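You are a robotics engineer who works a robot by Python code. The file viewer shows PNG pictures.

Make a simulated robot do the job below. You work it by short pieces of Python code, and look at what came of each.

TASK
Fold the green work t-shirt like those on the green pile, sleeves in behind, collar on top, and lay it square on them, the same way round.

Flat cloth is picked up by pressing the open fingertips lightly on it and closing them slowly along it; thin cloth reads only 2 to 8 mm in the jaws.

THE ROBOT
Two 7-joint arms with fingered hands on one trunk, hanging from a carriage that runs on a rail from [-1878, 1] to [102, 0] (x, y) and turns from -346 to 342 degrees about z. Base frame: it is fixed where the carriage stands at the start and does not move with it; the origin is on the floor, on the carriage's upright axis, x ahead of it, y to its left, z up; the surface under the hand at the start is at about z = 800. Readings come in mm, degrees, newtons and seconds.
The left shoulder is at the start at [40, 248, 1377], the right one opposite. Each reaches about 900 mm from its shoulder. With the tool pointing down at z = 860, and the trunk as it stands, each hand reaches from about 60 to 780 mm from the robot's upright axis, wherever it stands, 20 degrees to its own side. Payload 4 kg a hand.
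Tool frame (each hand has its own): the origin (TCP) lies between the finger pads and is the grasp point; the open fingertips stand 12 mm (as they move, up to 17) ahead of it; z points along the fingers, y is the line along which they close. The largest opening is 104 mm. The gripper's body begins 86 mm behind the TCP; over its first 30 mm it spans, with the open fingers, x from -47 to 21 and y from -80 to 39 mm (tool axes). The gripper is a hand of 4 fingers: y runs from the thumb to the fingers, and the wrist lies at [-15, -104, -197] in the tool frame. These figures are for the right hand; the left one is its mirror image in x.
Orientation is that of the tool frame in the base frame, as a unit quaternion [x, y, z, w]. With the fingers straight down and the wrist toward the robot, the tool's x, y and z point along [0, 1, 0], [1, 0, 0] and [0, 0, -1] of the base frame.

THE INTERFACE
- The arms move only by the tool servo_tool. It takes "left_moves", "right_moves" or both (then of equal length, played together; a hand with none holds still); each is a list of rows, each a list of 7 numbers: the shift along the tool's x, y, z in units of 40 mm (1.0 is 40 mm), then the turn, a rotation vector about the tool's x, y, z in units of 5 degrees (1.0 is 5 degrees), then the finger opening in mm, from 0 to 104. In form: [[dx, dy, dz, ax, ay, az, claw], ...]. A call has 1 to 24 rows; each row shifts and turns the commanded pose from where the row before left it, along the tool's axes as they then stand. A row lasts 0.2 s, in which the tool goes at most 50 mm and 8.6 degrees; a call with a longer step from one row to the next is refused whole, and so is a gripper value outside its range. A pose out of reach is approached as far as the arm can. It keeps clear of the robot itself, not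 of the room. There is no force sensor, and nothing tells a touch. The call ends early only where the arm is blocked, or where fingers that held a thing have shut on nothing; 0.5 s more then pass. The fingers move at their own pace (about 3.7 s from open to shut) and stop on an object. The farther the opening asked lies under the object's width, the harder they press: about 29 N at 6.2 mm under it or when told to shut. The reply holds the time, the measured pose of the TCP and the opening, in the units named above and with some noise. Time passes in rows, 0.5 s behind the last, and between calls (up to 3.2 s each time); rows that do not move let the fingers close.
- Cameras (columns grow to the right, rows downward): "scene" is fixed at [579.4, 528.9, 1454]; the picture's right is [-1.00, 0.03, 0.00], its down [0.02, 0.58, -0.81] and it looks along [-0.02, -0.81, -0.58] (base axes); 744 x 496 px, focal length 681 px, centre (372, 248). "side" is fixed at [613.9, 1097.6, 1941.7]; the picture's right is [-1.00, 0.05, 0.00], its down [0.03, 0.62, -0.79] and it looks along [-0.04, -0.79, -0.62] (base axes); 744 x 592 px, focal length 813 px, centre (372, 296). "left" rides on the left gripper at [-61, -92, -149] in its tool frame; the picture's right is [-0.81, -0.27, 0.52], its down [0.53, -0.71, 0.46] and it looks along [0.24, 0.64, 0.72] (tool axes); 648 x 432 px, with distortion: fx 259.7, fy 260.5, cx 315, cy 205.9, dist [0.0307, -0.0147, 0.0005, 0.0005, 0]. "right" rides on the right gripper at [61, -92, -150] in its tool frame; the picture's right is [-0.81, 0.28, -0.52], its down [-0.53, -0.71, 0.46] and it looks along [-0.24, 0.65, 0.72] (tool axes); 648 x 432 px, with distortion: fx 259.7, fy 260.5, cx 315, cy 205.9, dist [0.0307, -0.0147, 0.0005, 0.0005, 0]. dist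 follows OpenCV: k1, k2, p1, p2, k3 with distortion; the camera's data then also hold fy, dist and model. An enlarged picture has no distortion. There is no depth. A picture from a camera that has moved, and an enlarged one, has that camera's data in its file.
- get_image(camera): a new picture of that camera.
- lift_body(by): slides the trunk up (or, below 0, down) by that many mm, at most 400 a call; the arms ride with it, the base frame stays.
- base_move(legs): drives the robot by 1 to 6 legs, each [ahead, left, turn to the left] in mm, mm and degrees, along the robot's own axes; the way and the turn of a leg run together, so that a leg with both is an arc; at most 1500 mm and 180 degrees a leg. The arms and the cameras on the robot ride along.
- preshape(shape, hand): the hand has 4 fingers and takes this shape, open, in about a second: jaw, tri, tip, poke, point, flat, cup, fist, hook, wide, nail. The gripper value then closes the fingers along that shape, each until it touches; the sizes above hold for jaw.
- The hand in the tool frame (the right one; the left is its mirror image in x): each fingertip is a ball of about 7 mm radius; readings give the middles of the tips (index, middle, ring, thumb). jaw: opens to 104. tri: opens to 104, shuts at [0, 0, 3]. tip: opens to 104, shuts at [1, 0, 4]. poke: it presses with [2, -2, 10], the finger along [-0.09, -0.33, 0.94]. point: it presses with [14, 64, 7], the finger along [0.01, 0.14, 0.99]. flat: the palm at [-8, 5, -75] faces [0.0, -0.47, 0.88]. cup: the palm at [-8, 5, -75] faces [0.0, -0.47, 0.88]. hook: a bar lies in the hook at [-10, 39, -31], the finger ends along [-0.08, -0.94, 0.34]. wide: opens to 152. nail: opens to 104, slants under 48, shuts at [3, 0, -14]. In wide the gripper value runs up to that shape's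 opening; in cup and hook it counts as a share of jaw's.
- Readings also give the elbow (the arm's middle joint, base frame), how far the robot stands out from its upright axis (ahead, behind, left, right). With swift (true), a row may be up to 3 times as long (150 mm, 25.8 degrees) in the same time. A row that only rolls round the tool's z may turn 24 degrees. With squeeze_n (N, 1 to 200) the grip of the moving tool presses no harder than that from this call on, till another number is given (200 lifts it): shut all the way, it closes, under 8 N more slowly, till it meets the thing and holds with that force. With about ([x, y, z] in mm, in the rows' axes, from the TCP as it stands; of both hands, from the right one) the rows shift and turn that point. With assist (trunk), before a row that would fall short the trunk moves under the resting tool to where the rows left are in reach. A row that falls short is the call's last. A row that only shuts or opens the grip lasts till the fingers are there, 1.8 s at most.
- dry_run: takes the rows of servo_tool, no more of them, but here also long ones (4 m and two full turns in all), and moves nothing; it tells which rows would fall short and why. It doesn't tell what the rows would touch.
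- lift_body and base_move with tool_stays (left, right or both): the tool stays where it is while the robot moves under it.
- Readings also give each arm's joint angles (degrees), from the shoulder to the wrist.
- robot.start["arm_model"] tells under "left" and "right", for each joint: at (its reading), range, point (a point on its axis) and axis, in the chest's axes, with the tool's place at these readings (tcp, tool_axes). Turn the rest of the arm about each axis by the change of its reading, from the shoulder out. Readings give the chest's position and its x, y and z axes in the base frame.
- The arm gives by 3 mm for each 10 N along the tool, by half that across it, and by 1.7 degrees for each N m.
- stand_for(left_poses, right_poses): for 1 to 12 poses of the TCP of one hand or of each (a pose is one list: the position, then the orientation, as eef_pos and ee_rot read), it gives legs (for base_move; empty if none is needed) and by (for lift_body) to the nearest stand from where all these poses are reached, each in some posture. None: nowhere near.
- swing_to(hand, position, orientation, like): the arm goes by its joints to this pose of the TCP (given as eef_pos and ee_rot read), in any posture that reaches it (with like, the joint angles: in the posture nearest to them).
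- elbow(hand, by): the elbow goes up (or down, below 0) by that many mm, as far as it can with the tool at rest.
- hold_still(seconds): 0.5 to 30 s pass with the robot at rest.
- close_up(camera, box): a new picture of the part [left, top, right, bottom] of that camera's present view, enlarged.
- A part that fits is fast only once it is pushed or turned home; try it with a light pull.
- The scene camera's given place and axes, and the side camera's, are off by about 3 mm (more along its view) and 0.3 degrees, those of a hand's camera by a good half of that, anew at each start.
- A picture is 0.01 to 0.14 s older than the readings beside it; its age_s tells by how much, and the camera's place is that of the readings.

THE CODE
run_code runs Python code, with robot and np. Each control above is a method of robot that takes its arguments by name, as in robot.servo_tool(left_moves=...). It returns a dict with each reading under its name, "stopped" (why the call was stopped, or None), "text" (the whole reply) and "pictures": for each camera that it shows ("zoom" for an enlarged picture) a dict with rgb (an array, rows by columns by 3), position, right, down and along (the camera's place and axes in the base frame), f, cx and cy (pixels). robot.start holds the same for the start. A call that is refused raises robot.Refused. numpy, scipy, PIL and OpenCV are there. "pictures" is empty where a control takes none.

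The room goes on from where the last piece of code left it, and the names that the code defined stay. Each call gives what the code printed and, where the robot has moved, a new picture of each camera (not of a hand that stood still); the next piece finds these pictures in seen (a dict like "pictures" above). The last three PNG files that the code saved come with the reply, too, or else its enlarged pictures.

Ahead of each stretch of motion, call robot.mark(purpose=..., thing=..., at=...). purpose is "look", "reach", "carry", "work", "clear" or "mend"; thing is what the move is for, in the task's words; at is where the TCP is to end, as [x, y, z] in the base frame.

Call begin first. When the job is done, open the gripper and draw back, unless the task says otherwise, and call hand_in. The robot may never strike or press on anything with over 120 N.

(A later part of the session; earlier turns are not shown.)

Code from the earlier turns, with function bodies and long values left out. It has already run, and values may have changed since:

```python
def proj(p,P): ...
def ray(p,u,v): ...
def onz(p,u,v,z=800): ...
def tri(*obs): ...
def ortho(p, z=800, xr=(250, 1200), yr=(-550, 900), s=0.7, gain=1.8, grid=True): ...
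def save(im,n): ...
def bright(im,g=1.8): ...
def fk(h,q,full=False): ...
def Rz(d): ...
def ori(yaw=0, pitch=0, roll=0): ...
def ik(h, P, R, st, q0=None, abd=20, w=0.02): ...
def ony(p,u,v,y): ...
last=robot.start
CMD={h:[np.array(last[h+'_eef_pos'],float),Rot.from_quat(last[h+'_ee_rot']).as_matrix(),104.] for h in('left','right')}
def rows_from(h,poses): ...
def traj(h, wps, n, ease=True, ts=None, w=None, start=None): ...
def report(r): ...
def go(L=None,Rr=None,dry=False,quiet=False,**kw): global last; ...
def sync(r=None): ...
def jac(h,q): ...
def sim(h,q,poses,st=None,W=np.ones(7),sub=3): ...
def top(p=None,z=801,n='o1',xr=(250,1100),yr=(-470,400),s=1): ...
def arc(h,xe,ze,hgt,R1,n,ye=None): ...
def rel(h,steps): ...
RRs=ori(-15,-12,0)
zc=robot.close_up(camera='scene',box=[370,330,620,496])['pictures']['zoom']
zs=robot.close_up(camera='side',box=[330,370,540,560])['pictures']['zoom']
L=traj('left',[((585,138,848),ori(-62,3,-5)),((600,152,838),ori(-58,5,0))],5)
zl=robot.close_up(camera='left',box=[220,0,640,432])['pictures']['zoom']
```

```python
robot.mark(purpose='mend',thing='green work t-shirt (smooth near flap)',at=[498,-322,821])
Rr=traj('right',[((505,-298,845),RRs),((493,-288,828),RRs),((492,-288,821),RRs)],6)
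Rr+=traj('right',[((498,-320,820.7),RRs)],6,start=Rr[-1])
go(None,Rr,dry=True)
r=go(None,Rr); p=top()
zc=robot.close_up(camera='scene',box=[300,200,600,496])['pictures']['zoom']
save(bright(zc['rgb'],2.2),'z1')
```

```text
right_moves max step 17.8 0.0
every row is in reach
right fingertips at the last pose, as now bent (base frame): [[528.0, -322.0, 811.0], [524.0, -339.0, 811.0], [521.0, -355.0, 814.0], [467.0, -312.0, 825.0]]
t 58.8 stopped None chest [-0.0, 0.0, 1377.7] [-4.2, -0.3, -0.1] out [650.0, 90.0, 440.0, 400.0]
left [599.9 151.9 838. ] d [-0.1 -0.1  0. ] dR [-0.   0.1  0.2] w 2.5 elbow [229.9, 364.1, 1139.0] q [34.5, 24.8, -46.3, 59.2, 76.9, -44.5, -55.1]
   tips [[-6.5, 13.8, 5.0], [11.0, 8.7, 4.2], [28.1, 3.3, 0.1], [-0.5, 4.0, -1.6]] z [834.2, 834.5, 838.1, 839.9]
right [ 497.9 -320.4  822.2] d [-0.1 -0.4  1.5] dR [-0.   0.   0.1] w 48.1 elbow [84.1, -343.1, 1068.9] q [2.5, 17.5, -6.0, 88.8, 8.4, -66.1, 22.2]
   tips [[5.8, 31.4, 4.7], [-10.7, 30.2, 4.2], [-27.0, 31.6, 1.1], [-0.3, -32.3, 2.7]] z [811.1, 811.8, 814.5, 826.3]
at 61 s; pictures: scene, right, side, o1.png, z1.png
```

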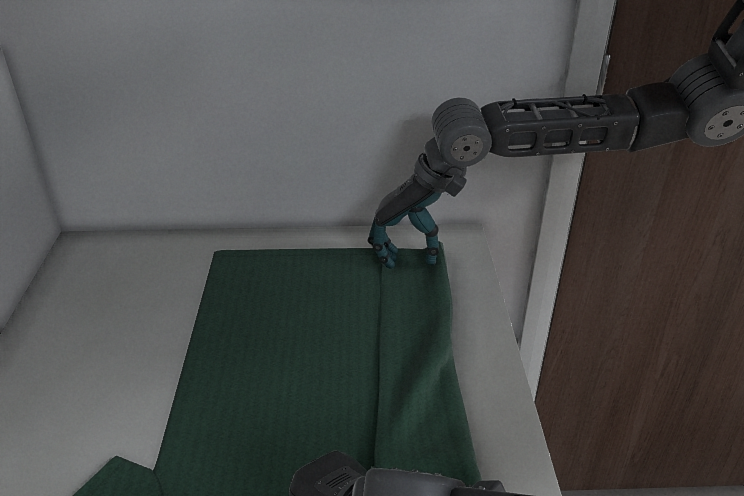

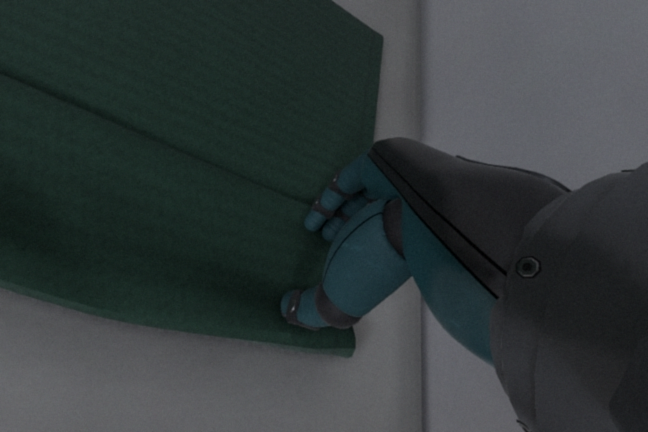

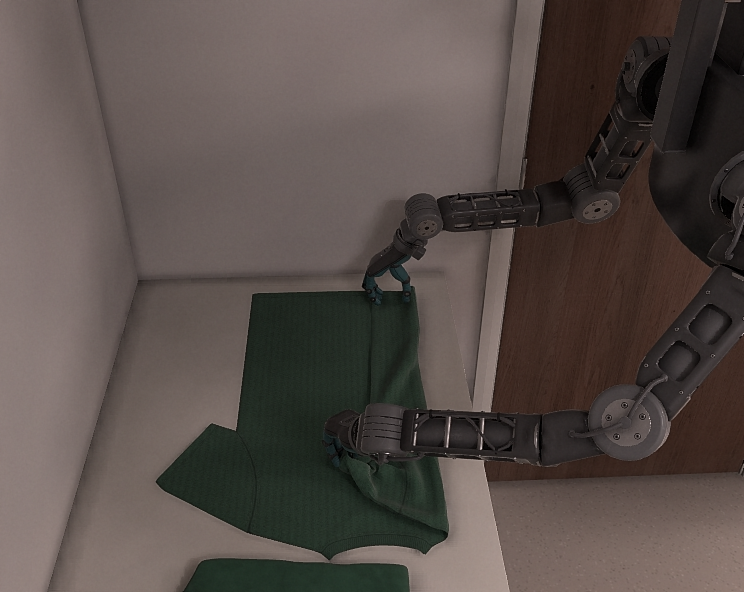

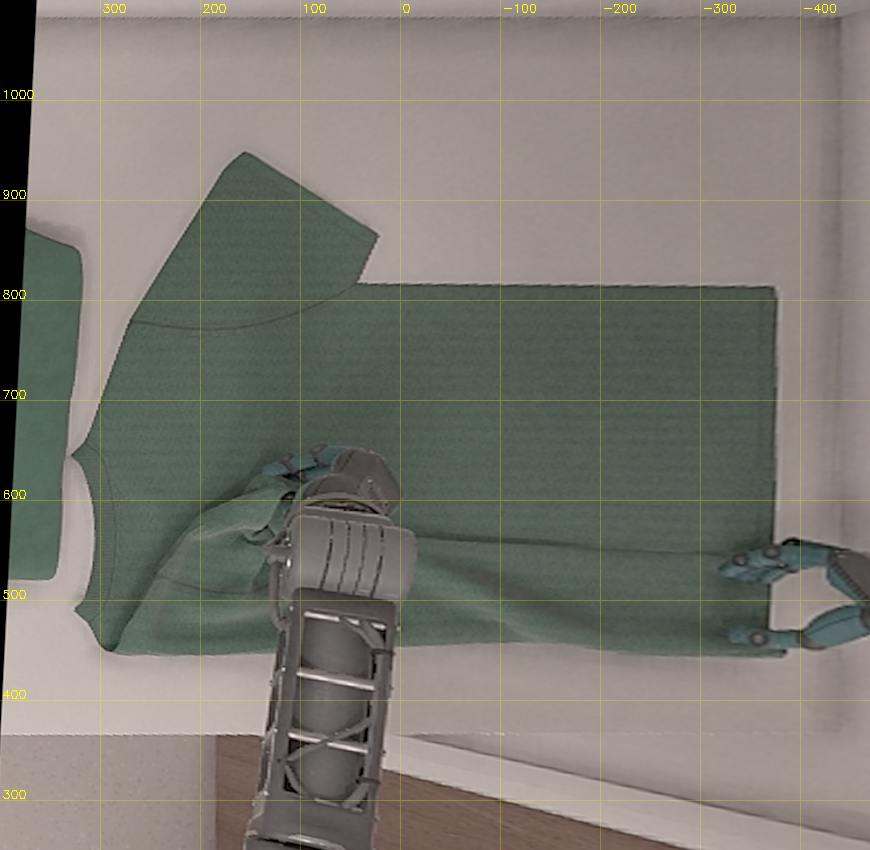

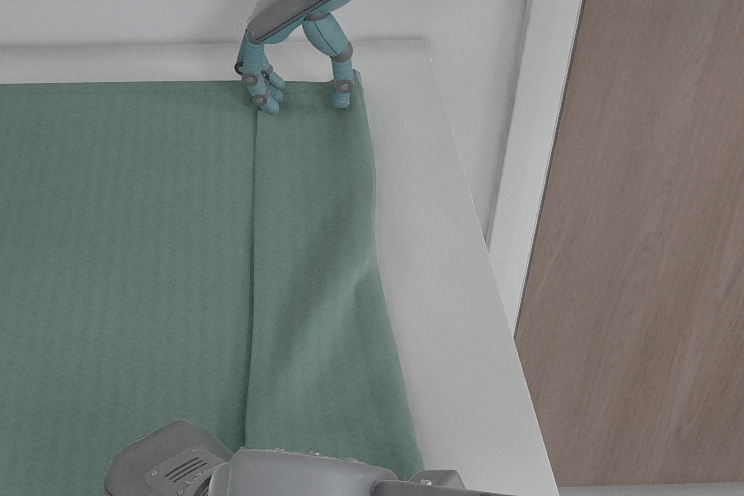

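```python
robot.mark(purpose='clear',thing='green work t-shirt (near side)',at=[600,150,880])
P0,R,_=CMD['left']
L=[(P0+np.array(d,float),R,w) for d,w in [((1,0,-2),14),((2,0,-3),26),((3,0,-2),38),((4,0,3),46),((5,0,14),46),((5,0,30),46),((5,0,42),46)]]
Rr=traj('right',[((503,-321,840),RRs),((560,-325,900),ori(-15,-5,-5))],7)
r=go(L,Rr); p=top()
zl=robot.close_up(camera='left',box=[220,100,640,432])['pictures']['zoom']
zs=robot.close_up(camera='side',box=[290,400,470,545])['pictures']['zoom']
save(bright(zl['rgb'],2.2),'z2');save(bright(zs['rgb']),'z1')
```

```text
t 62.8 stopped None chest [-0.0, -0.2, 1377.6] [-4.2, -0.3, -0.1] out [670.0, 90.0, 460.0, 410.0]
left [604.4 151.5 880. ] d [-0.6 -0.5  0. ] dR [-0.   0.   0.3] w 44.9 elbow [232.1, 384.0, 1151.2] q [36.3, 28.6, -47.7, 66.5, 75.4, -47.0, -47.8]
   tips [[-6.0, 30.2, 3.6], [10.4, 29.8, 4.0], [28.1, 30.8, -0.1], [-0.1, -30.7, 3.3]] z [879.1, 878.6, 882.8, 874.0]
right [ 559.8 -325.7  900.9] d [-0.2 -0.7  0.9] dR [-0.1  0.1 -0. ] w 48.6 elbow [128.0, -343.2, 1078.1] q [10.7, 17.8, -8.4, 91.4, 2.3, -71.8, 23.0]
   tips [[6.7, 30.7, 3.2], [-10.7, 30.2, 4.2], [-27.0, 31.6, 1.1], [-0.3, -32.3, 2.7]] z [894.4, 895.0, 899.4, 901.1]
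at 63 s; pictures: scene, right, left, side, o1.png, z2.png, z1.png
```

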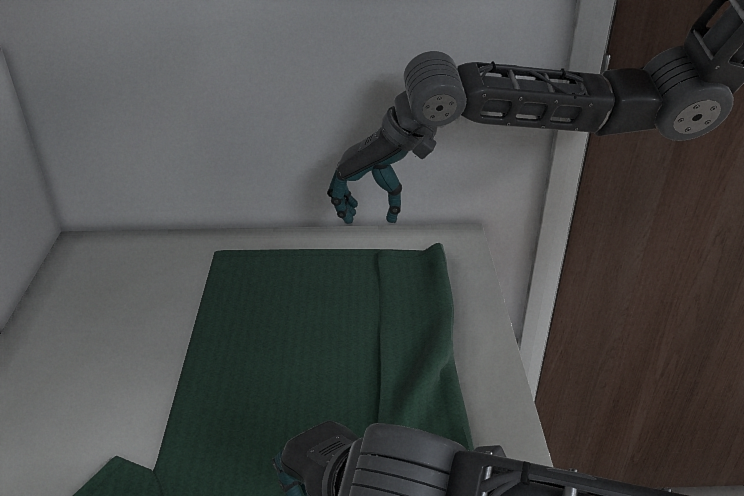

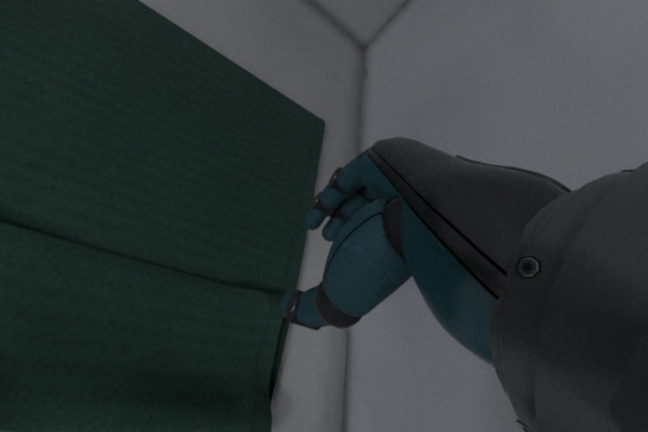

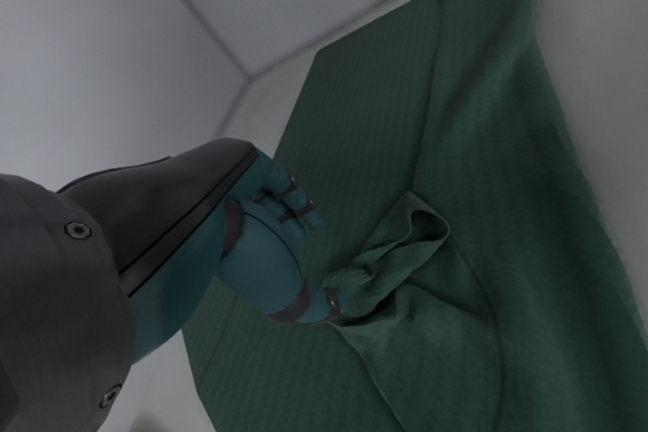

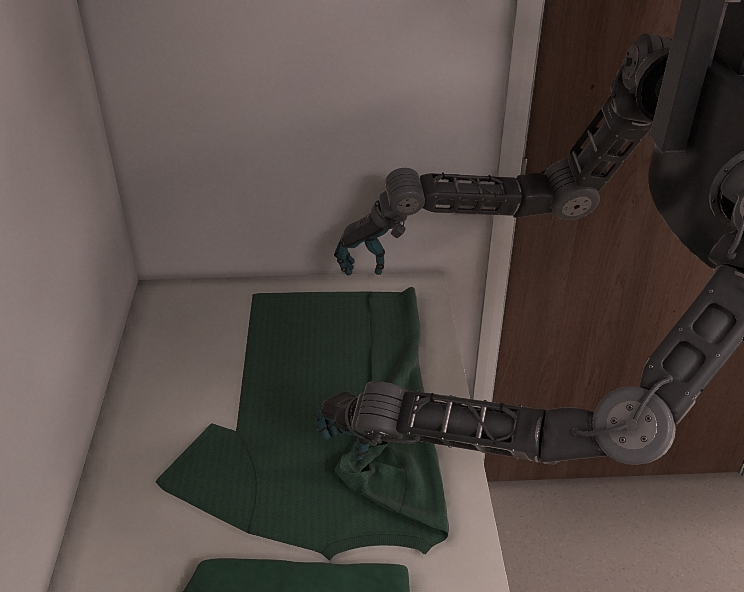

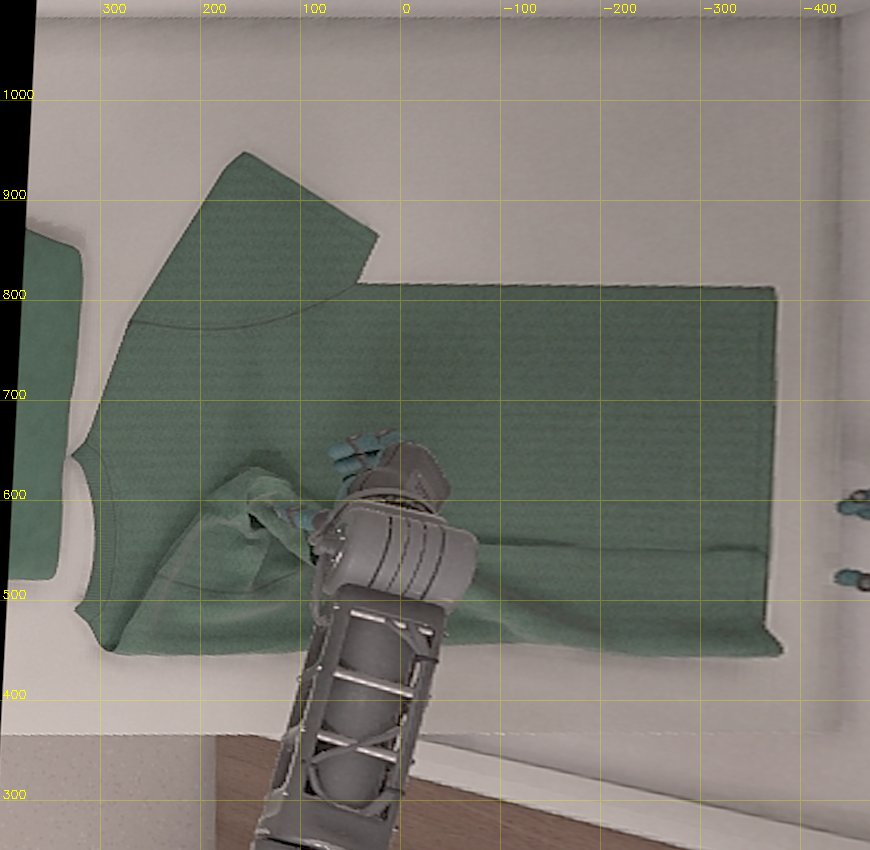

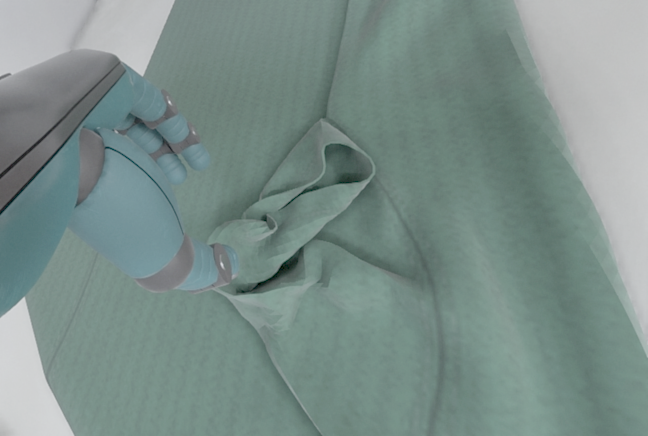

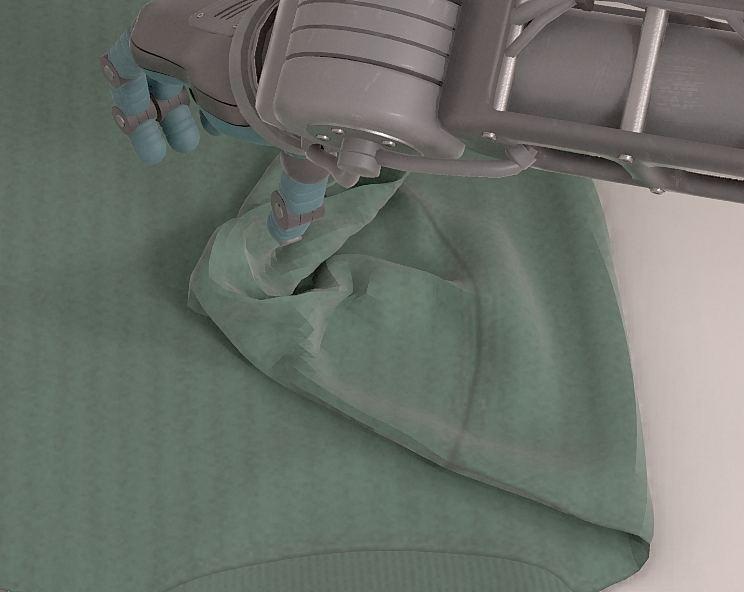

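```python
print('cuff corner',tri((zl,374,172),(zs,405,178)),'bunch',tri((zl,215,235),(zs,215,228)))
def simst(h,q,P,R,sts):
    out=[]
    for st in sts:
        o=sim(h,q,[(P,R)],st); q=o[-1][0]; out.append(o[-1])
    return out
sts=[(106*s,-12*s,1377) for s in np.linspace(0,1,8)]+[(102,-12,1377-200*s) for s in np.linspace(0,1,8)]
qq={}
for h in('left','right'):
    o=simst(h,last[h+'_joint angles'],CMD[h][0],CMD[h][1],sts); print(h,o[7],o[-1],min(x[1][1] for x in o)); qq[h]=o[-1][0]
st1=(102,-12,1177)
RL3=ori(-31,1,7); RR3=ori(-10,1.5,-10)
L=traj('left',[((520,165,822),ori(-36,-12,0)),((630,85,825),ori(-36,-12,0)),((800,130,900),RL3),((903,147,812),RL3),((720,147,990),RL3),((560,147,835),ori(-20,20,7))],30)
Rr=traj('right',[((700,-340,880),RR3),((782,-348,812),RR3),((720,-348,860),RR3),((680,-348,826),ori(-10,20,-10))],20)
for x in sim('left',qq['left'],L,st1)[::3]:print(x)
for x in sim('right',qq['right'],Rr,st1)[::2]:print(x)
```

```text
cuff corner (array([534.20878412, 103.57829723, 817.46267253]), [np.float64(1.5), np.float64(1.5)]) bunch (array([618.37254787, 155.84200468, 846.4579124 ]), [np.float64(3.5), np.float64(3.5)])
left (array([  9.5,  57.4, -41.1, 102.1,  66.5, -32.3, -23.2]), array([ 305.,  480., 1192.]), array([ 553.,  263., 1067.]), 0.0) (array([ 17.4,  72.8, -29.5, 122.9,  75.7, -48. ,  -8.3]), array([ 313.,  521., 1080.]), array([ 553.,  263., 1067.]), 0.0) 383.0
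right (array([ 4.100e+00,  1.520e+01, -1.660e+01,  1.024e+02, -1.000e-01,
       -7.350e+01,  2.120e+01]), array([ 128., -337., 1065.]), array([ 477., -300., 1106.]), 0.0) (array([  19.3,   14.7,  -13.2,  119. ,    5.8, -104.6,   17.2]), array([ 204., -352.,  889.]), array([ 477., -300., 1106.]), 0.0) -352.0
(array([ 14.4,  75.8, -29.7, 126.5,  71.4, -46.5,  -1.5]), array([ 306.,  528., 1092.]), array([ 533.,  260., 1061.]), 0.0)
(array([  9. ,  77.4, -32.1, 134.2,  54.5, -52.4,  21.5]), array([ 296.,  533., 1096.]), array([ 483.,  238., 1040.]), 0.0)
(array([ 15.5,  64.2, -35.7, 131.1,  47.6, -71.3,  29.3]), array([ 316.,  499., 1032.]), array([ 497.,  196., 1037.]), 0.0)
(array([ 33.5,  43.4, -40.9, 108. ,  44.4, -77.9,  19.4]), array([390., 405., 982.]), array([ 609.,  136., 1044.]), 0.0)
(array([ 43.3,  41.5, -37.6,  94.8,  44.2, -72.9,  10.6]), array([ 423.,  391., 1008.]), array([ 685.,  172., 1095.]), 0.0)
(array([ 54.1,  26.7, -40.1,  51.9,  46.2, -53.2, -11.1]), array([ 469.,  307., 1021.]), array([ 804.,  194., 1010.]), 0.0)
(array([ 48. ,  40.3, -37.1,  86.1,  45.9, -70.1,   4.6]), array([ 438.,  383., 1022.]), array([ 723.,  195., 1110.]), 0.0)
(array([ 41. ,  52.8, -30.4, 116.3,  48.9, -81.7,  20.3]), array([ 398.,  446., 1037.]), array([ 601.,  195., 1181.]), 0.0)
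(array([ 20.9,  63.7, -26.1, 135.4,  34.4, -72. ,  39.3]), array([ 332.,  496., 1041.]), array([ 500.,  197., 1123.]), 0.0)
(array([  0.4,  67.2, -27.8, 142.1,   7.2, -63.5,  56.9]), array([ 281.,  516., 1038.]), array([ 431.,  196., 1037.]), 0.0)
(array([  20.4,   14.5,  -13.7,  117.3,    5.6, -103.6,   16.9]), array([ 209., -353.,  891.]), array([ 485., -300., 1105.]), 0.0)
(array([  23.5,   14.1,  -14.9,  112.3,    5.1, -100.3,   15.9]), array([ 225., -353.,  898.]), array([ 508., -301., 1102.]), 0.0)
(array([ 27.3,  13.3, -16.6, 105.2,   4.3, -95.3,  14.7]), array([ 244., -352.,  908.]), array([ 539., -301., 1095.]), 0.0)
(array([ 31.7,  12.2, -18.5,  96.2,   3.3, -88.6,  13.3]), array([ 266., -349.,  921.]), array([ 575., -302., 1082.]), 0.0)
(array([ 37.1,   9.9, -20.1,  83.1,   2.4, -80. ,  12.4]), array([ 292., -341.,  938.]), array([ 621., -304., 1060.]), 0.0)
(array([ 43.6,   6.2, -21.4,  63.2,   1.3, -67.5,  12.7]), array([ 323., -326.,  962.]), array([ 672., -309., 1012.]), 0.0)
(array([ 41.2,   7.7, -20.9,  70. ,   1.8, -71.5,  12.5]), array([ 312., -332.,  953.]), array([ 656., -310., 1027.]), 0.0)
(array([ 34.1,  11.4, -19.7,  86.5,   2.2, -78.8,  12.9]), array([ 277., -346.,  928.]), array([ 606., -309., 1051.]), 0.0)
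(array([ 24.8,  14.3, -19.4,  96.6,  -1.7, -71.4,  16.7]), array([ 231., -353.,  902.]), array([ 558., -304., 1023.]), 0.0)
(array([ 18.1,  15.8, -19.3, 100.4,  -6.2, -63.1,  20.5]), array([ 196., -354.,  887.]), array([ 529., -301.,  990.]), 0.0)
at 63 s; pictures: none, as the robot has not moved
```

```python
robot.mark(purpose='reach',thing='green work t-shirt (far sleeve and hem corner)',at=[903,147,812])
r=robot.base_move(legs=[[105,0,-12]],tool_stays='both'); last=r; report(r)
r=robot.lift_body(by=-190,tool_stays='both'); last=r; report(r)
print(r['text'])
sync()
```

```text
t 65.7 stopped None chest [98.3, -0.1, 1377.3] [99.4, -2.1, -12.4] out [590.0, 90.0, 590.0, 390.0]
left [604.2 151.  879.7] d [-0.8 -1.  -0.3] dR [-0.2  0.1  0.1] w 44.9 elbow [299.1, 475.0, 1188.0] q [9.9, 56.3, -40.3, 100.7, 67.5, -33.1, -24.7]
   tips [[-6.0, 30.2, 3.6], [10.4, 29.8, 4.0], [28.1, 30.8, -0.1], [-0.1, -30.7, 3.3]] z [878.8, 878.3, 882.5, 873.7]
right [ 559.4 -326.2  900.6] d [-0.6 -1.2  0.6] dR [-0.1 -0.1 -0. ] w 48.6 elbow [127.0, -334.9, 1065.9] q [5.3, 14.6, -16.6, 101.0, -0.2, -73.2, 20.9]
   tips [[6.7, 30.7, 3.2], [-10.7, 30.2, 4.2], [-27.0, 31.6, 1.1], [-0.3, -32.3, 2.7]] z [894.2, 894.8, 899.2, 900.7]
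t 69.1 stopped None chest [98.6, -0.1, 1189.4] [99.5, -2.2, -12.4] out [590.0, 90.0, 630.0, 390.0]
left [604.6 150.6 880.7] d [-0.4 -1.4  0.7] dR [-0.2  0.1  0.1] w 44.9 elbow [311.0, 517.8, 1083.9] q [16.3, 71.5, -29.6, 121.6, 74.7, -47.4, -9.1]
   tips [[-6.0, 30.2, 3.6], [10.4, 29.8, 4.0], [28.1, 30.8, -0.1], [-0.1, -30.7, 3.3]] z [879.8, 879.3, 883.5, 874.7]
right [ 559.8 -326.5  901.2] d [-0.2 -1.5  1.2] dR [ 0.  -0.3 -0.2] w 48.6 elbow [194.9, -351.0, 898.9] q [18.4, 14.4, -13.4, 117.9, 5.2, -102.5, 17.2]
   tips [[6.7, 30.7, 3.2], [-10.7, 30.2, 4.2], [-27.0, 31.6, 1.1], [-0.3, -32.3, 2.7]] z [894.9, 895.4, 899.8, 901.2]
time: 69.1
left_eef_pos: [604.6, 150.6, 880.7]
left_ee_rot: [0.96, 0.276, 0.011, 0.043]
left_width: 44.9
left_shape: jaw
left_fingertips: [[-6.0, 30.2, 3.6], [10.4, 29.8, 4.0], [28.1, 30.8, -0.1], [-0.1, -30.7, 3.3]]
left_joint angles: [16.3, 71.5, -29.6, 121.6, 74.7, -47.4, -9.1]
left_elbow: [311.0, 517.8, 1083.9]
right_eef_pos: [559.8, -326.5, 901.2]
right_ee_rot: [0.792, 0.608, -0.059, -0.007]
right_width: 48.6
right_shape: jaw
right_fingertips: [[6.7, 30.7, 3.2], [-10.7, 30.2, 4.2], [-27.0, 31.6, 1.1], [-0.3, -32.3, 2.7]]
right_joint angles: [18.4, 14.4, -13.4, 117.9, 5.2, -102.5, 17.2]
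right_elbow: [194.9, -351.0, 898.9]
trunk travel left (down, up): [-310.0, 453.0]
robot x, y, heading: [99.5, -2.2, -12.4]
stands out: [590.0, 90.0, 630.0, 390.0]
chest position: [98.6, -0.1, 1189.4]
chest axes: [[0.9777, -0.2098, 0.0], [0.2098, 0.9777, 0.0], [0.0, 0.0, 1.0]]
at 69 s; pictures: scene, side
```

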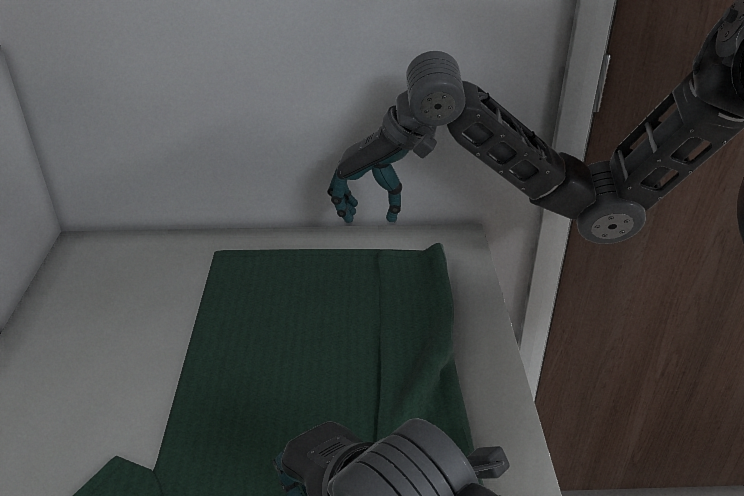

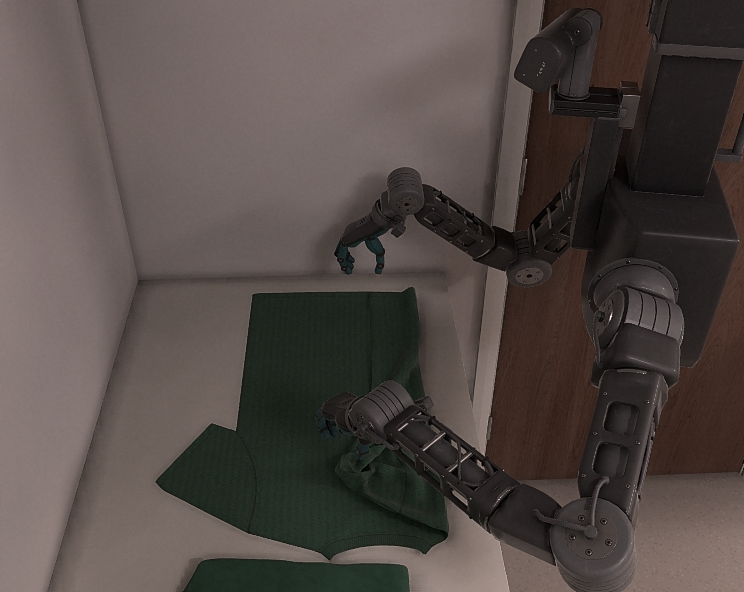

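```python
robot.mark(purpose='mend',thing='green work t-shirt (smooth near cuff)',at=[600,72,828])
RLs=ori(-38,-12,3)
L=traj('left',[((520,150,865),RLs),((499,143,836),RLs),((512,133,827.5),RLs),((595,68,826.5),RLs),((612,62,850),RLs)],18,ts=[0.3,0.43,0.53,0.88,1])
Rr=traj('right',[((740,-342,875),RR3),((780,-347,840),RR3)],18,w=38)
go(L,Rr,dry=True)
r=go(L,Rr); p=top()
zl=robot.close_up(camera='left',box=[220,100,640,432])['pictures']['zoom']
zs=robot.close_up(camera='side',box=[290,400,470,545])['pictures']['zoom']
save(bright(zl['rgb'],2.2),'z2');save(bright(zs['rgb']),'z1')
```

```text
left_moves max step 24.6 5.7
right_moves max step 16.8 0.9
every row is in reach
left fingertips at the last pose, as now bent (base frame): [[631.0, 40.0, 839.0], [641.0, 54.0, 840.0], [652.0, 66.0, 844.0], [587.0, 81.0, 853.0]]
right fingertips at the last pose, as now bent (base frame): [[812.0, -346.0, 836.0], [808.0, -363.0, 838.0], [807.0, -378.0, 844.0], [748.0, -342.0, 835.0]]
t 73.2 stopped None chest [98.5, -0.0, 1187.3] [99.5, -2.2, -12.4] out [800.0, 90.0, 530.0, 370.0]
left [612.   62.7 849.2] d [ 0.   0.7 -0.8] dR [0.1 0.1 0.1] w 44.9 elbow [388.0, 398.0, 987.0] q [33.5, 42.0, -43.7, 114.6, 42.0, -83.8, 22.6]
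   tips [[-6.0, 30.2, 3.6], [10.4, 29.8, 4.0], [28.1, 30.8, -0.1], [-0.1, -30.7, 3.3]] z [839.0, 839.6, 844.3, 852.4]
right [ 779.6 -346.4  838.6] d [-0.4  0.6 -1.4] dR [-0.   0.1 -0.1] w 37.5 elbow [326.9, -349.9, 991.9] q [48.1, 10.9, -31.3, 61.5, 8.8, -67.4, 18.5]
   tips [[5.7, 26.0, 4.1], [-11.0, 26.2, 2.9], [-26.5, 27.2, 0.6], [0.5, -26.9, 3.2]] z [834.2, 838.3, 843.3, 834.7]
at 73 s; pictures: scene, right, left, side, o1.png, z2.png, z1.png
```

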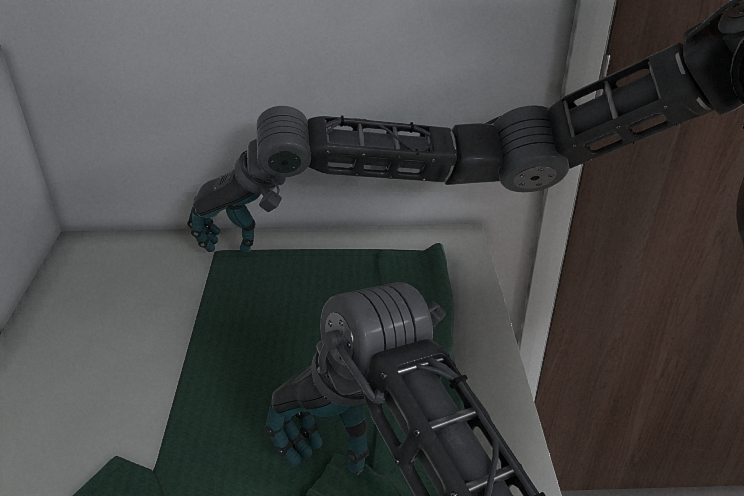

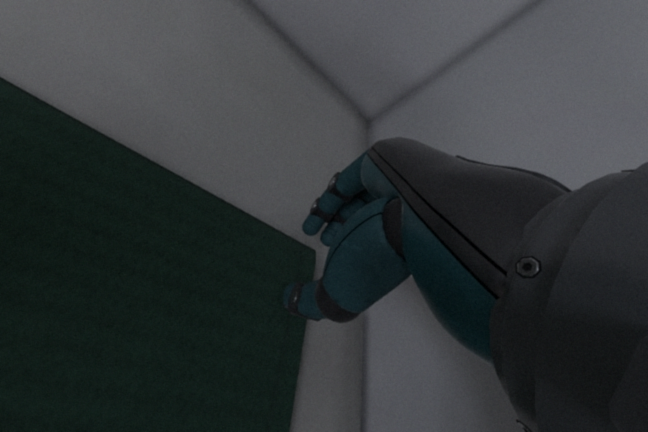

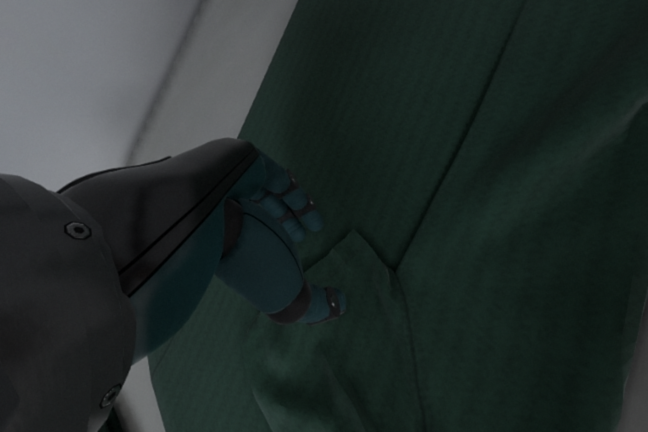

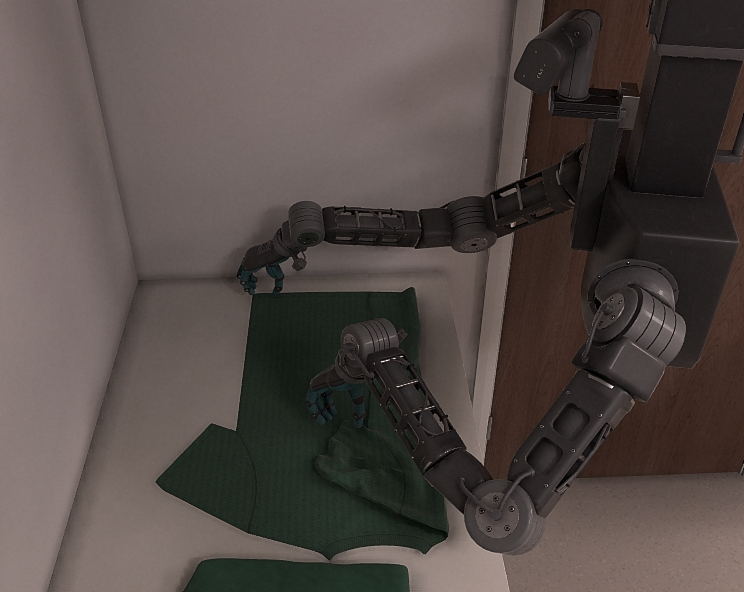

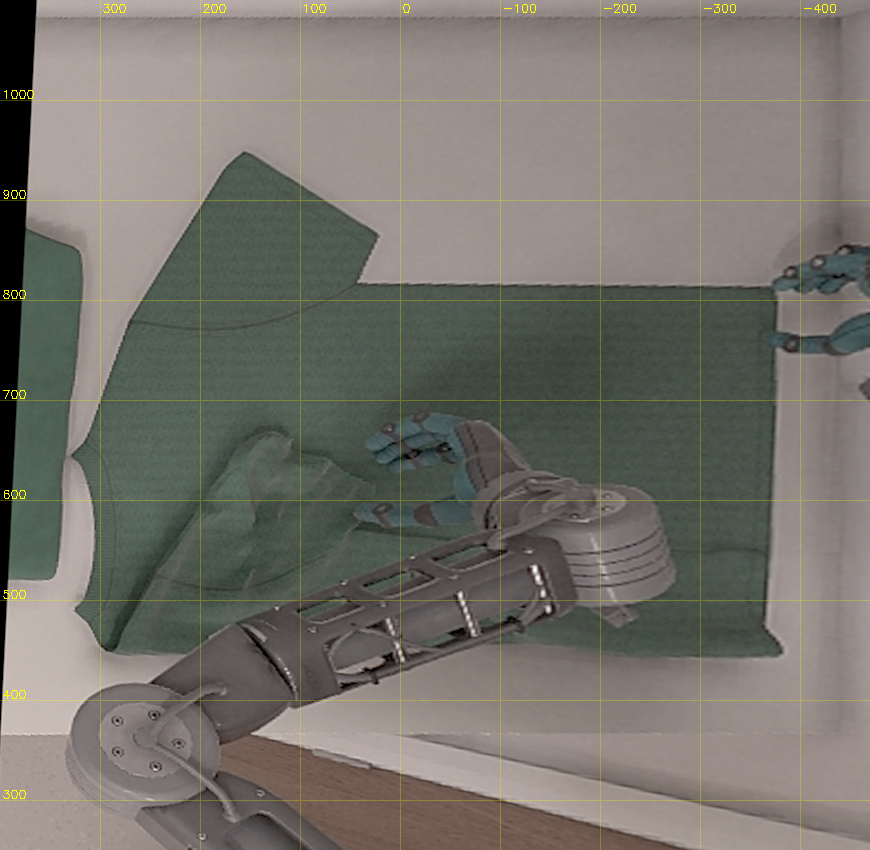

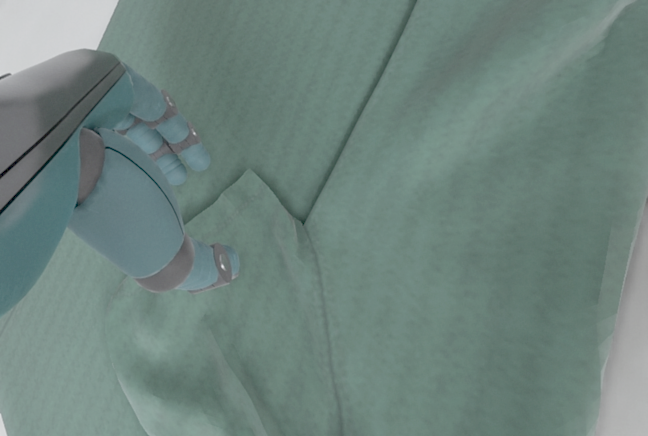

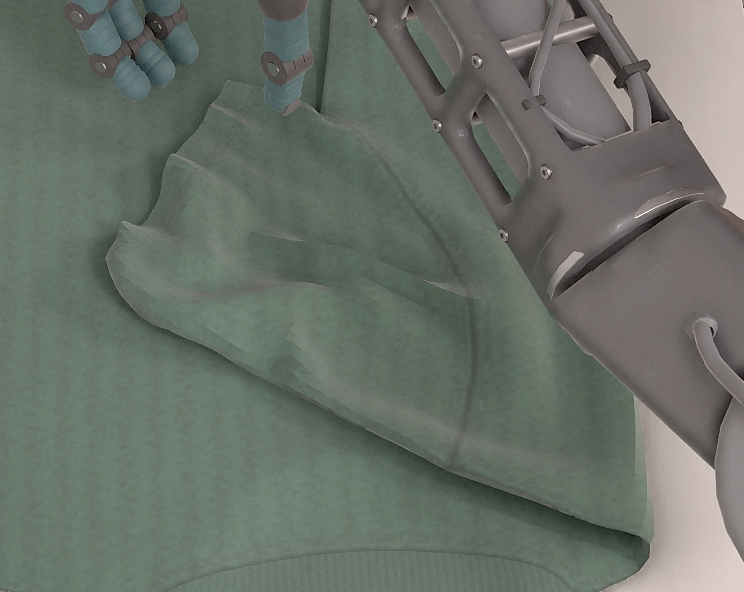

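```python
robot.mark(purpose='reach',thing='green work t-shirt (far sleeve and hem corner)',at=[900,145,812])
L=traj('left',[((760,105,885),ori(-34,-3,5)),((893,143,845),RL3),((900,145,822),RL3),((900,145,811.5),RL3)],15,ts=[0.35,0.72,0.87,1],w=40)
Rr=traj('right',[((780,-348,825),RR3),((780,-348,812),RR3)],15,ts=[0.8,1])
go(L,Rr,dry=True)
r=go(L,Rr)
zl=robot.close_up(camera='left',box=[230,160,470,340])['pictures']['zoom']
zr=robot.close_up(camera='right',box=[200,160,440,340])['pictures']['zoom']
save(bright(zl['rgb'],2.2),'z2');save(bright(zr['rgb'],2.2),'z1')
```

```text
left_moves max step 42.4 2.2
right_moves max step 4.0 0.0
every row is in reach
left fingertips at the last pose, as now bent (base frame): [[923.0, 125.0, 806.0], [931.0, 140.0, 808.0], [940.0, 154.0, 814.0], [873.0, 162.0, 807.0]]
right fingertips at the last pose, as now bent (base frame): [[806.0, -347.0, 807.0], [803.0, -363.0, 811.0], [802.0, -379.0, 815.0], [753.0, -344.0, 808.0]]
t 76.7 stopped None chest [99.0, -0.1, 1187.4] [99.4, -2.2, -12.4] out [820.0, 90.0, 440.0, 360.0]
left [901. 145. 813.] d [1.  0.  1.5] dR [-0.  -0.1 -0.1] w 40.9 elbow [466.8, 298.0, 1028.1] q [53.7, 25.1, -38.8, 49.1, 45.6, -51.7, -12.9]
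   tips [[-6.1, 25.8, 3.3], [10.6, 27.1, 3.6], [28.1, 26.9, 0.0], [0.2, -29.3, 3.2]] z [809.5, 811.2, 816.9, 809.3]
right [ 781.  -347.   814.2] d [1.  1.  2.2] dR [ 0. -0. -0.] w 37.8 elbow [325.0, -344.9, 988.2] q [47.2, 10.2, -31.6, 58.6, 8.0, -63.9, 18.9]
   tips [[5.7, 26.0, 4.1], [-11.0, 26.2, 2.9], [-26.5, 27.2, 0.6], [-1.2, -28.2, 3.0]] z [809.9, 813.9, 818.9, 810.7]
at 77 s; pictures: scene, right, left, side, z2.png, z1.png
```

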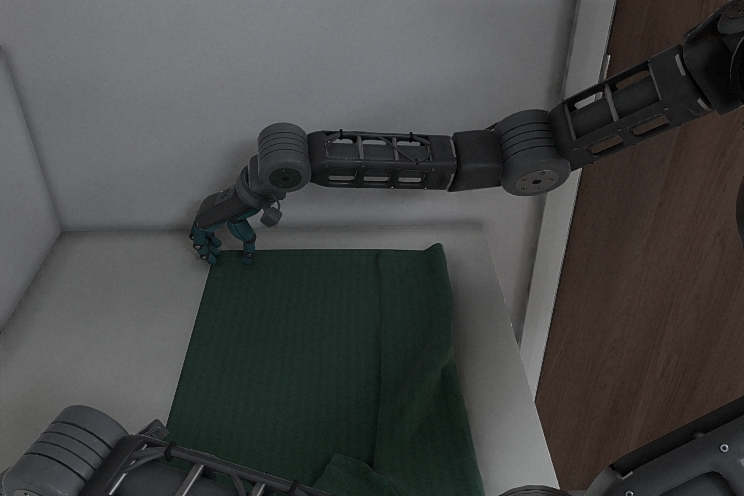

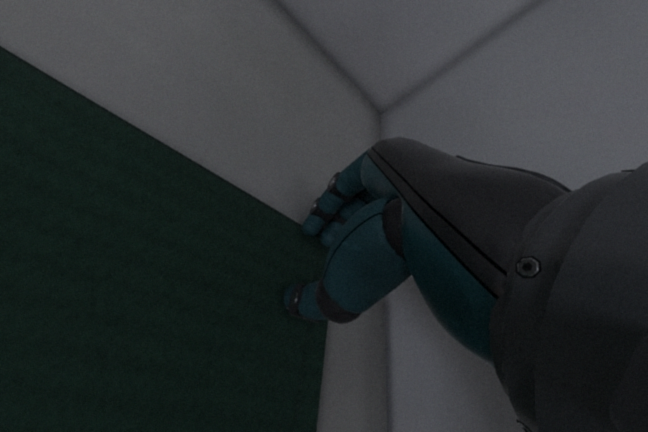

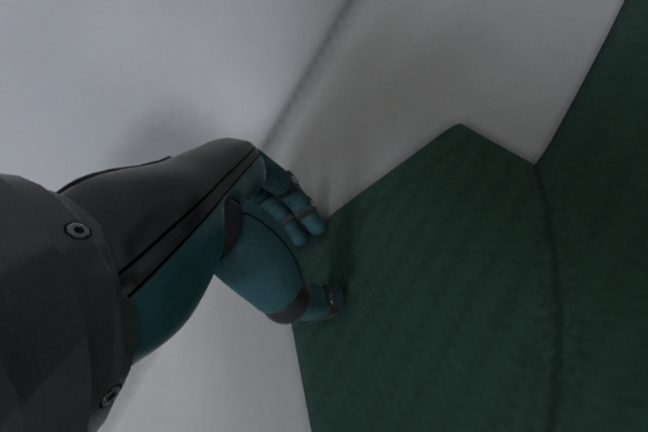

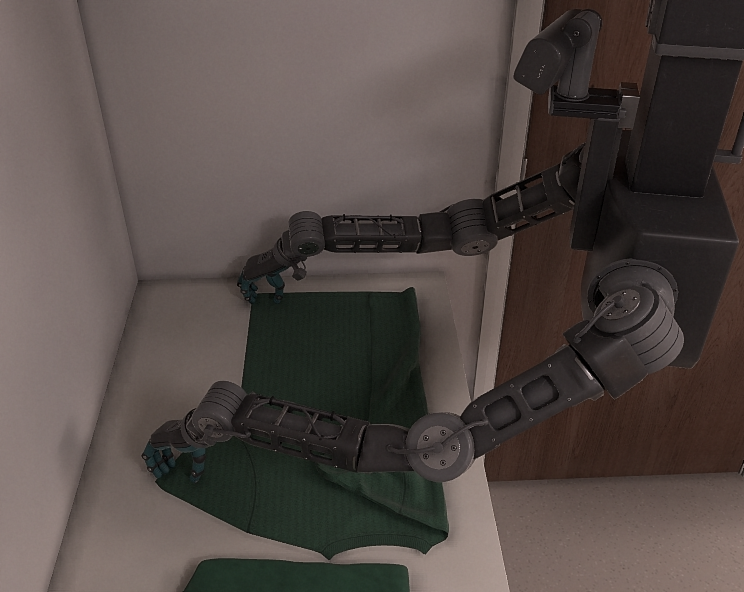

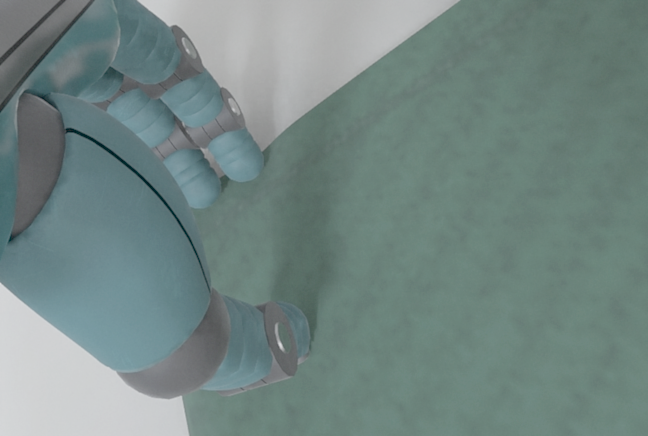

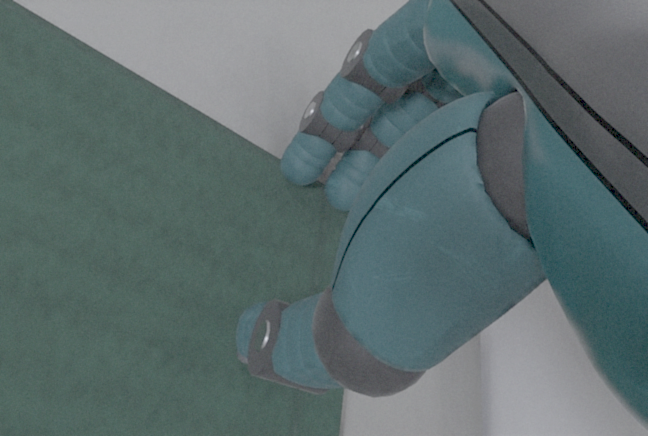

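```python
def pinch(h,ws,z,back,wend=2,extra=2,lift=0.6):
    P0,R,w0=CMD[h]; y=R[:,1].copy(); y[2]=0; y/=np.linalg.norm(y); out=[]
    for w in ws:
        f=(w0-w)/(w0-ws[-1]); P=P0-y*back*f; P[2]=z+(lift if w<9 else 0); out.append((P,R,w))
    return out+[out[-1]]*extra
L=pinch('left',[35,30,25,20,15,10,6,2],811.6,24); Rr=pinch('right',[34,30,25,20,15,10,6,2],812.6,23)
r=go(L,Rr)
zl=robot.close_up(camera='left',box=[230,160,470,340])['pictures']['zoom']
zr=robot.close_up(camera='right',box=[200,160,440,340])['pictures']['zoom']
zc=robot.close_up(camera='scene',box=[170,200,294,283])['pictures']['zoom']
save(bright(zl['rgb'],2.2),'z2');save(bright(zr['rgb'],2.2),'z1');save(bright(zc['rgb'],2.2),'z3')
```

```text
t 79.7 stopped stopped in row 10 (right hand): the held thing left the tool; the commanded pose is now the measured one chest [98.8, -0.0, 1187.2] [99.5, -2.2, -12.4] out [780.0, 90.0, 470.0, 380.0]
left [879.9 158.4 814. ] d [0.5 1.  1.8] dR [-0.  -0.1  0. ] w 2.5 elbow [450.9, 326.0, 1014.8] q [49.1, 29.8, -38.0, 58.7, 45.1, -54.0, -9.4]
   tips [[-6.1, 10.7, 4.9], [9.9, -1.0, -0.7], [28.6, 3.3, 1.7], [-2.3, 7.4, -3.8]] z [808.6, 815.9, 815.9, 817.6]
right [ 757.5 -343.6  814.4] d [0.2 0.4 1.2] dR [-0.   0.1 -0.1] w 0.0 elbow [305.1, -356.1, 971.2] q [42.8, 12.7, -31.3, 67.3, 7.7, -67.5, 20.1]
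   tips [[7.8, 2.3, 4.1], [-11.6, 1.4, 4.8], [-29.0, -0.1, 0.7], [-0.8, 10.2, -3.0]] z [809.1, 811.7, 818.8, 817.8]
at 82 s; pictures: scene, right, left, side, z2.png, z1.png, z3.png
```

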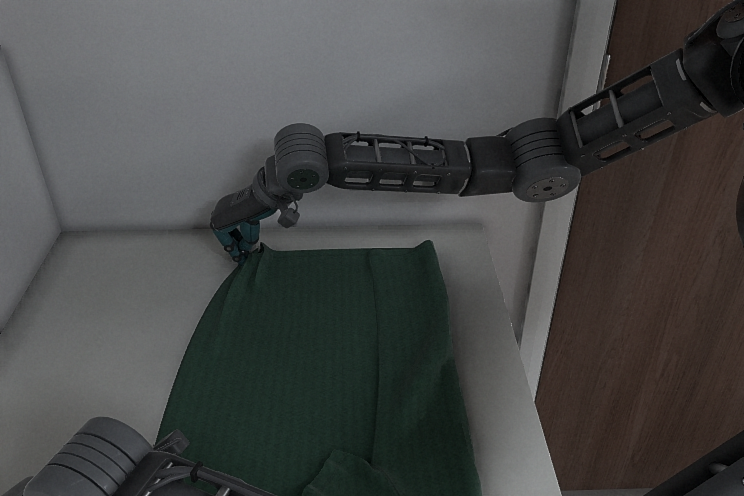

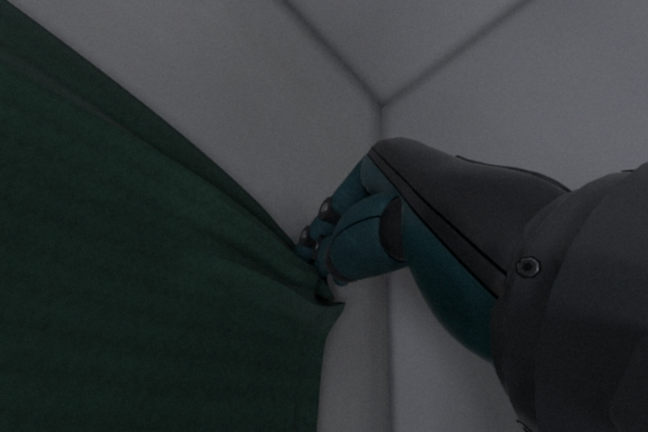

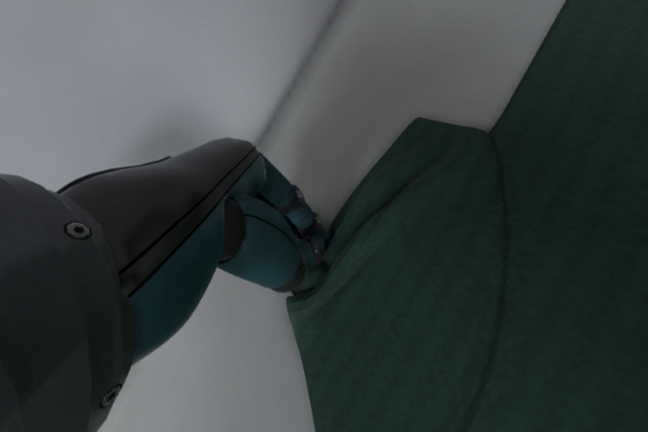

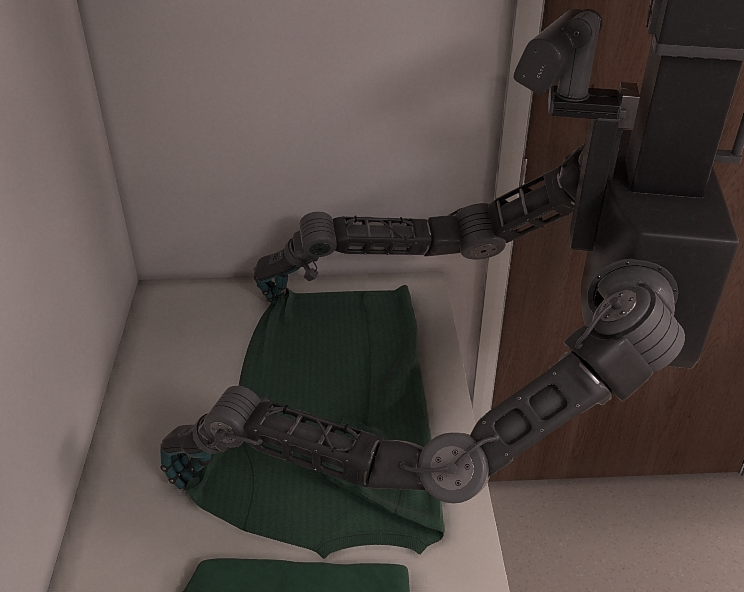

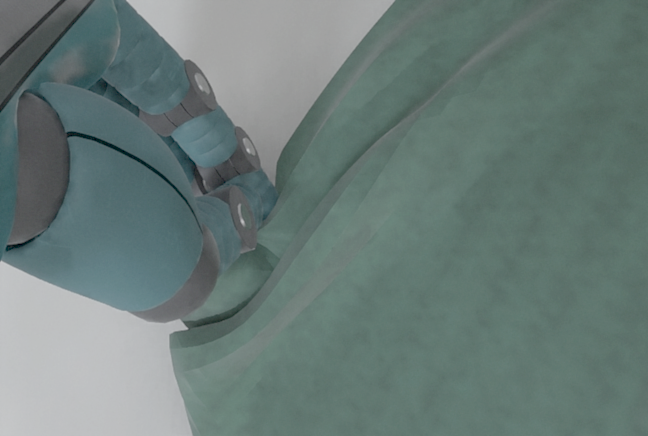

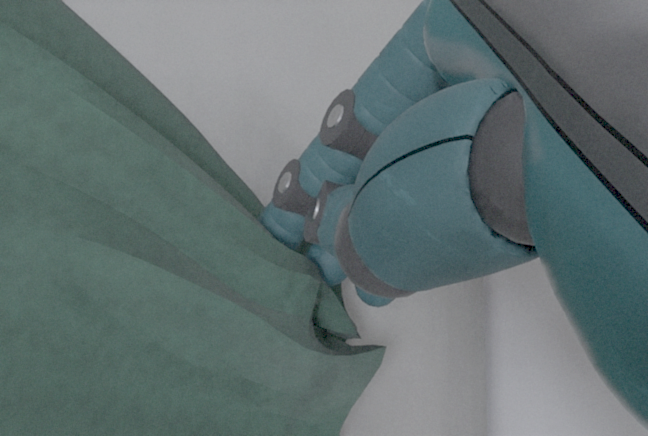

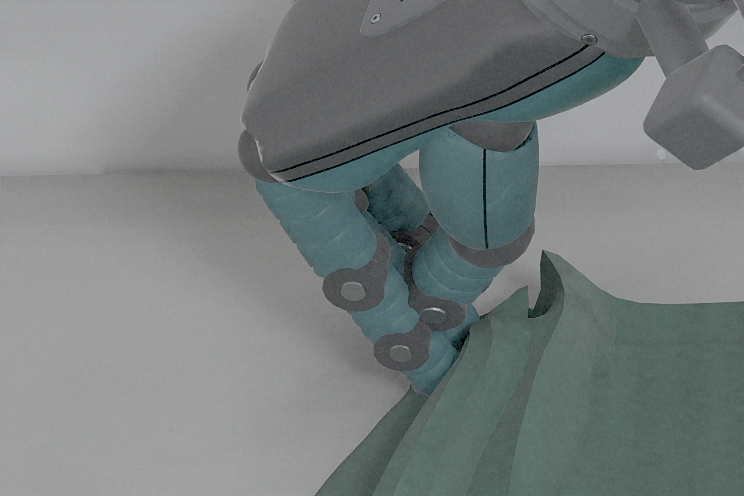

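```python
sync(); CMD['left'][2]=2; CMD['right'][2]=0
robot.mark(purpose='mend',thing='green work t-shirt (far side grip)',at=[878,159,838])
PL,PR=CMD['left'][0],CMD['right'][0]
L=[(PL+[0,0,dz],RL3,2) for dz in (6,14,22,26,26)]
Rr=[(PR+[0,0,dz],RR3,w) for dz,w in ((6,0),(14,0),(22,16),(26,34),(26,52))]
r=go(L,Rr); p=top()
zl=robot.close_up(camera='left',box=[230,160,470,340])['pictures']['zoom']
zc=robot.close_up(camera='scene',box=[170,200,294,283])['pictures']['zoom']
save(bright(zl['rgb'],2.2),'z2');save(bright(zc['rgb'],2.2),'z3')
```

```text
t 84.3 stopped stopped in row 5 (left hand): the held thing left the tool; the commanded pose is now the measured one chest [98.5, -0.1, 1187.3] [99.5, -2.2, -12.4] out [780.0, 90.0, 480.0, 380.0]
left [879.4 158.3 838.7] d [-0.5 -0.1 -1.3] dR [0.  0.1 0. ] w 0.0 elbow [453.1, 331.0, 1022.0] q [50.2, 30.8, -37.5, 61.4, 45.1, -57.1, -8.4]
   tips [[-7.1, 7.3, 5.6], [10.6, 1.1, 1.0], [27.6, 3.2, 1.5], [-1.1, 0.2, 1.6]] z [832.4, 839.0, 840.6, 837.0]
right [ 757.6 -343.6  840.2] d [ 0.1  0.  -0.2] dR [-0.   0.1 -0.1] w 40.9 elbow [309.1, -359.1, 975.8] q [44.0, 13.1, -30.7, 69.6, 8.4, -70.8, 19.3]
   tips [[8.0, 30.9, 6.3], [-10.6, 33.7, 4.3], [-27.0, 31.9, -0.5], [-1.8, -32.2, 1.8]] z [833.4, 838.7, 846.2, 837.9]
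at 85 s; pictures: scene, right, left, side, o1.png, z2.png, z3.png
```

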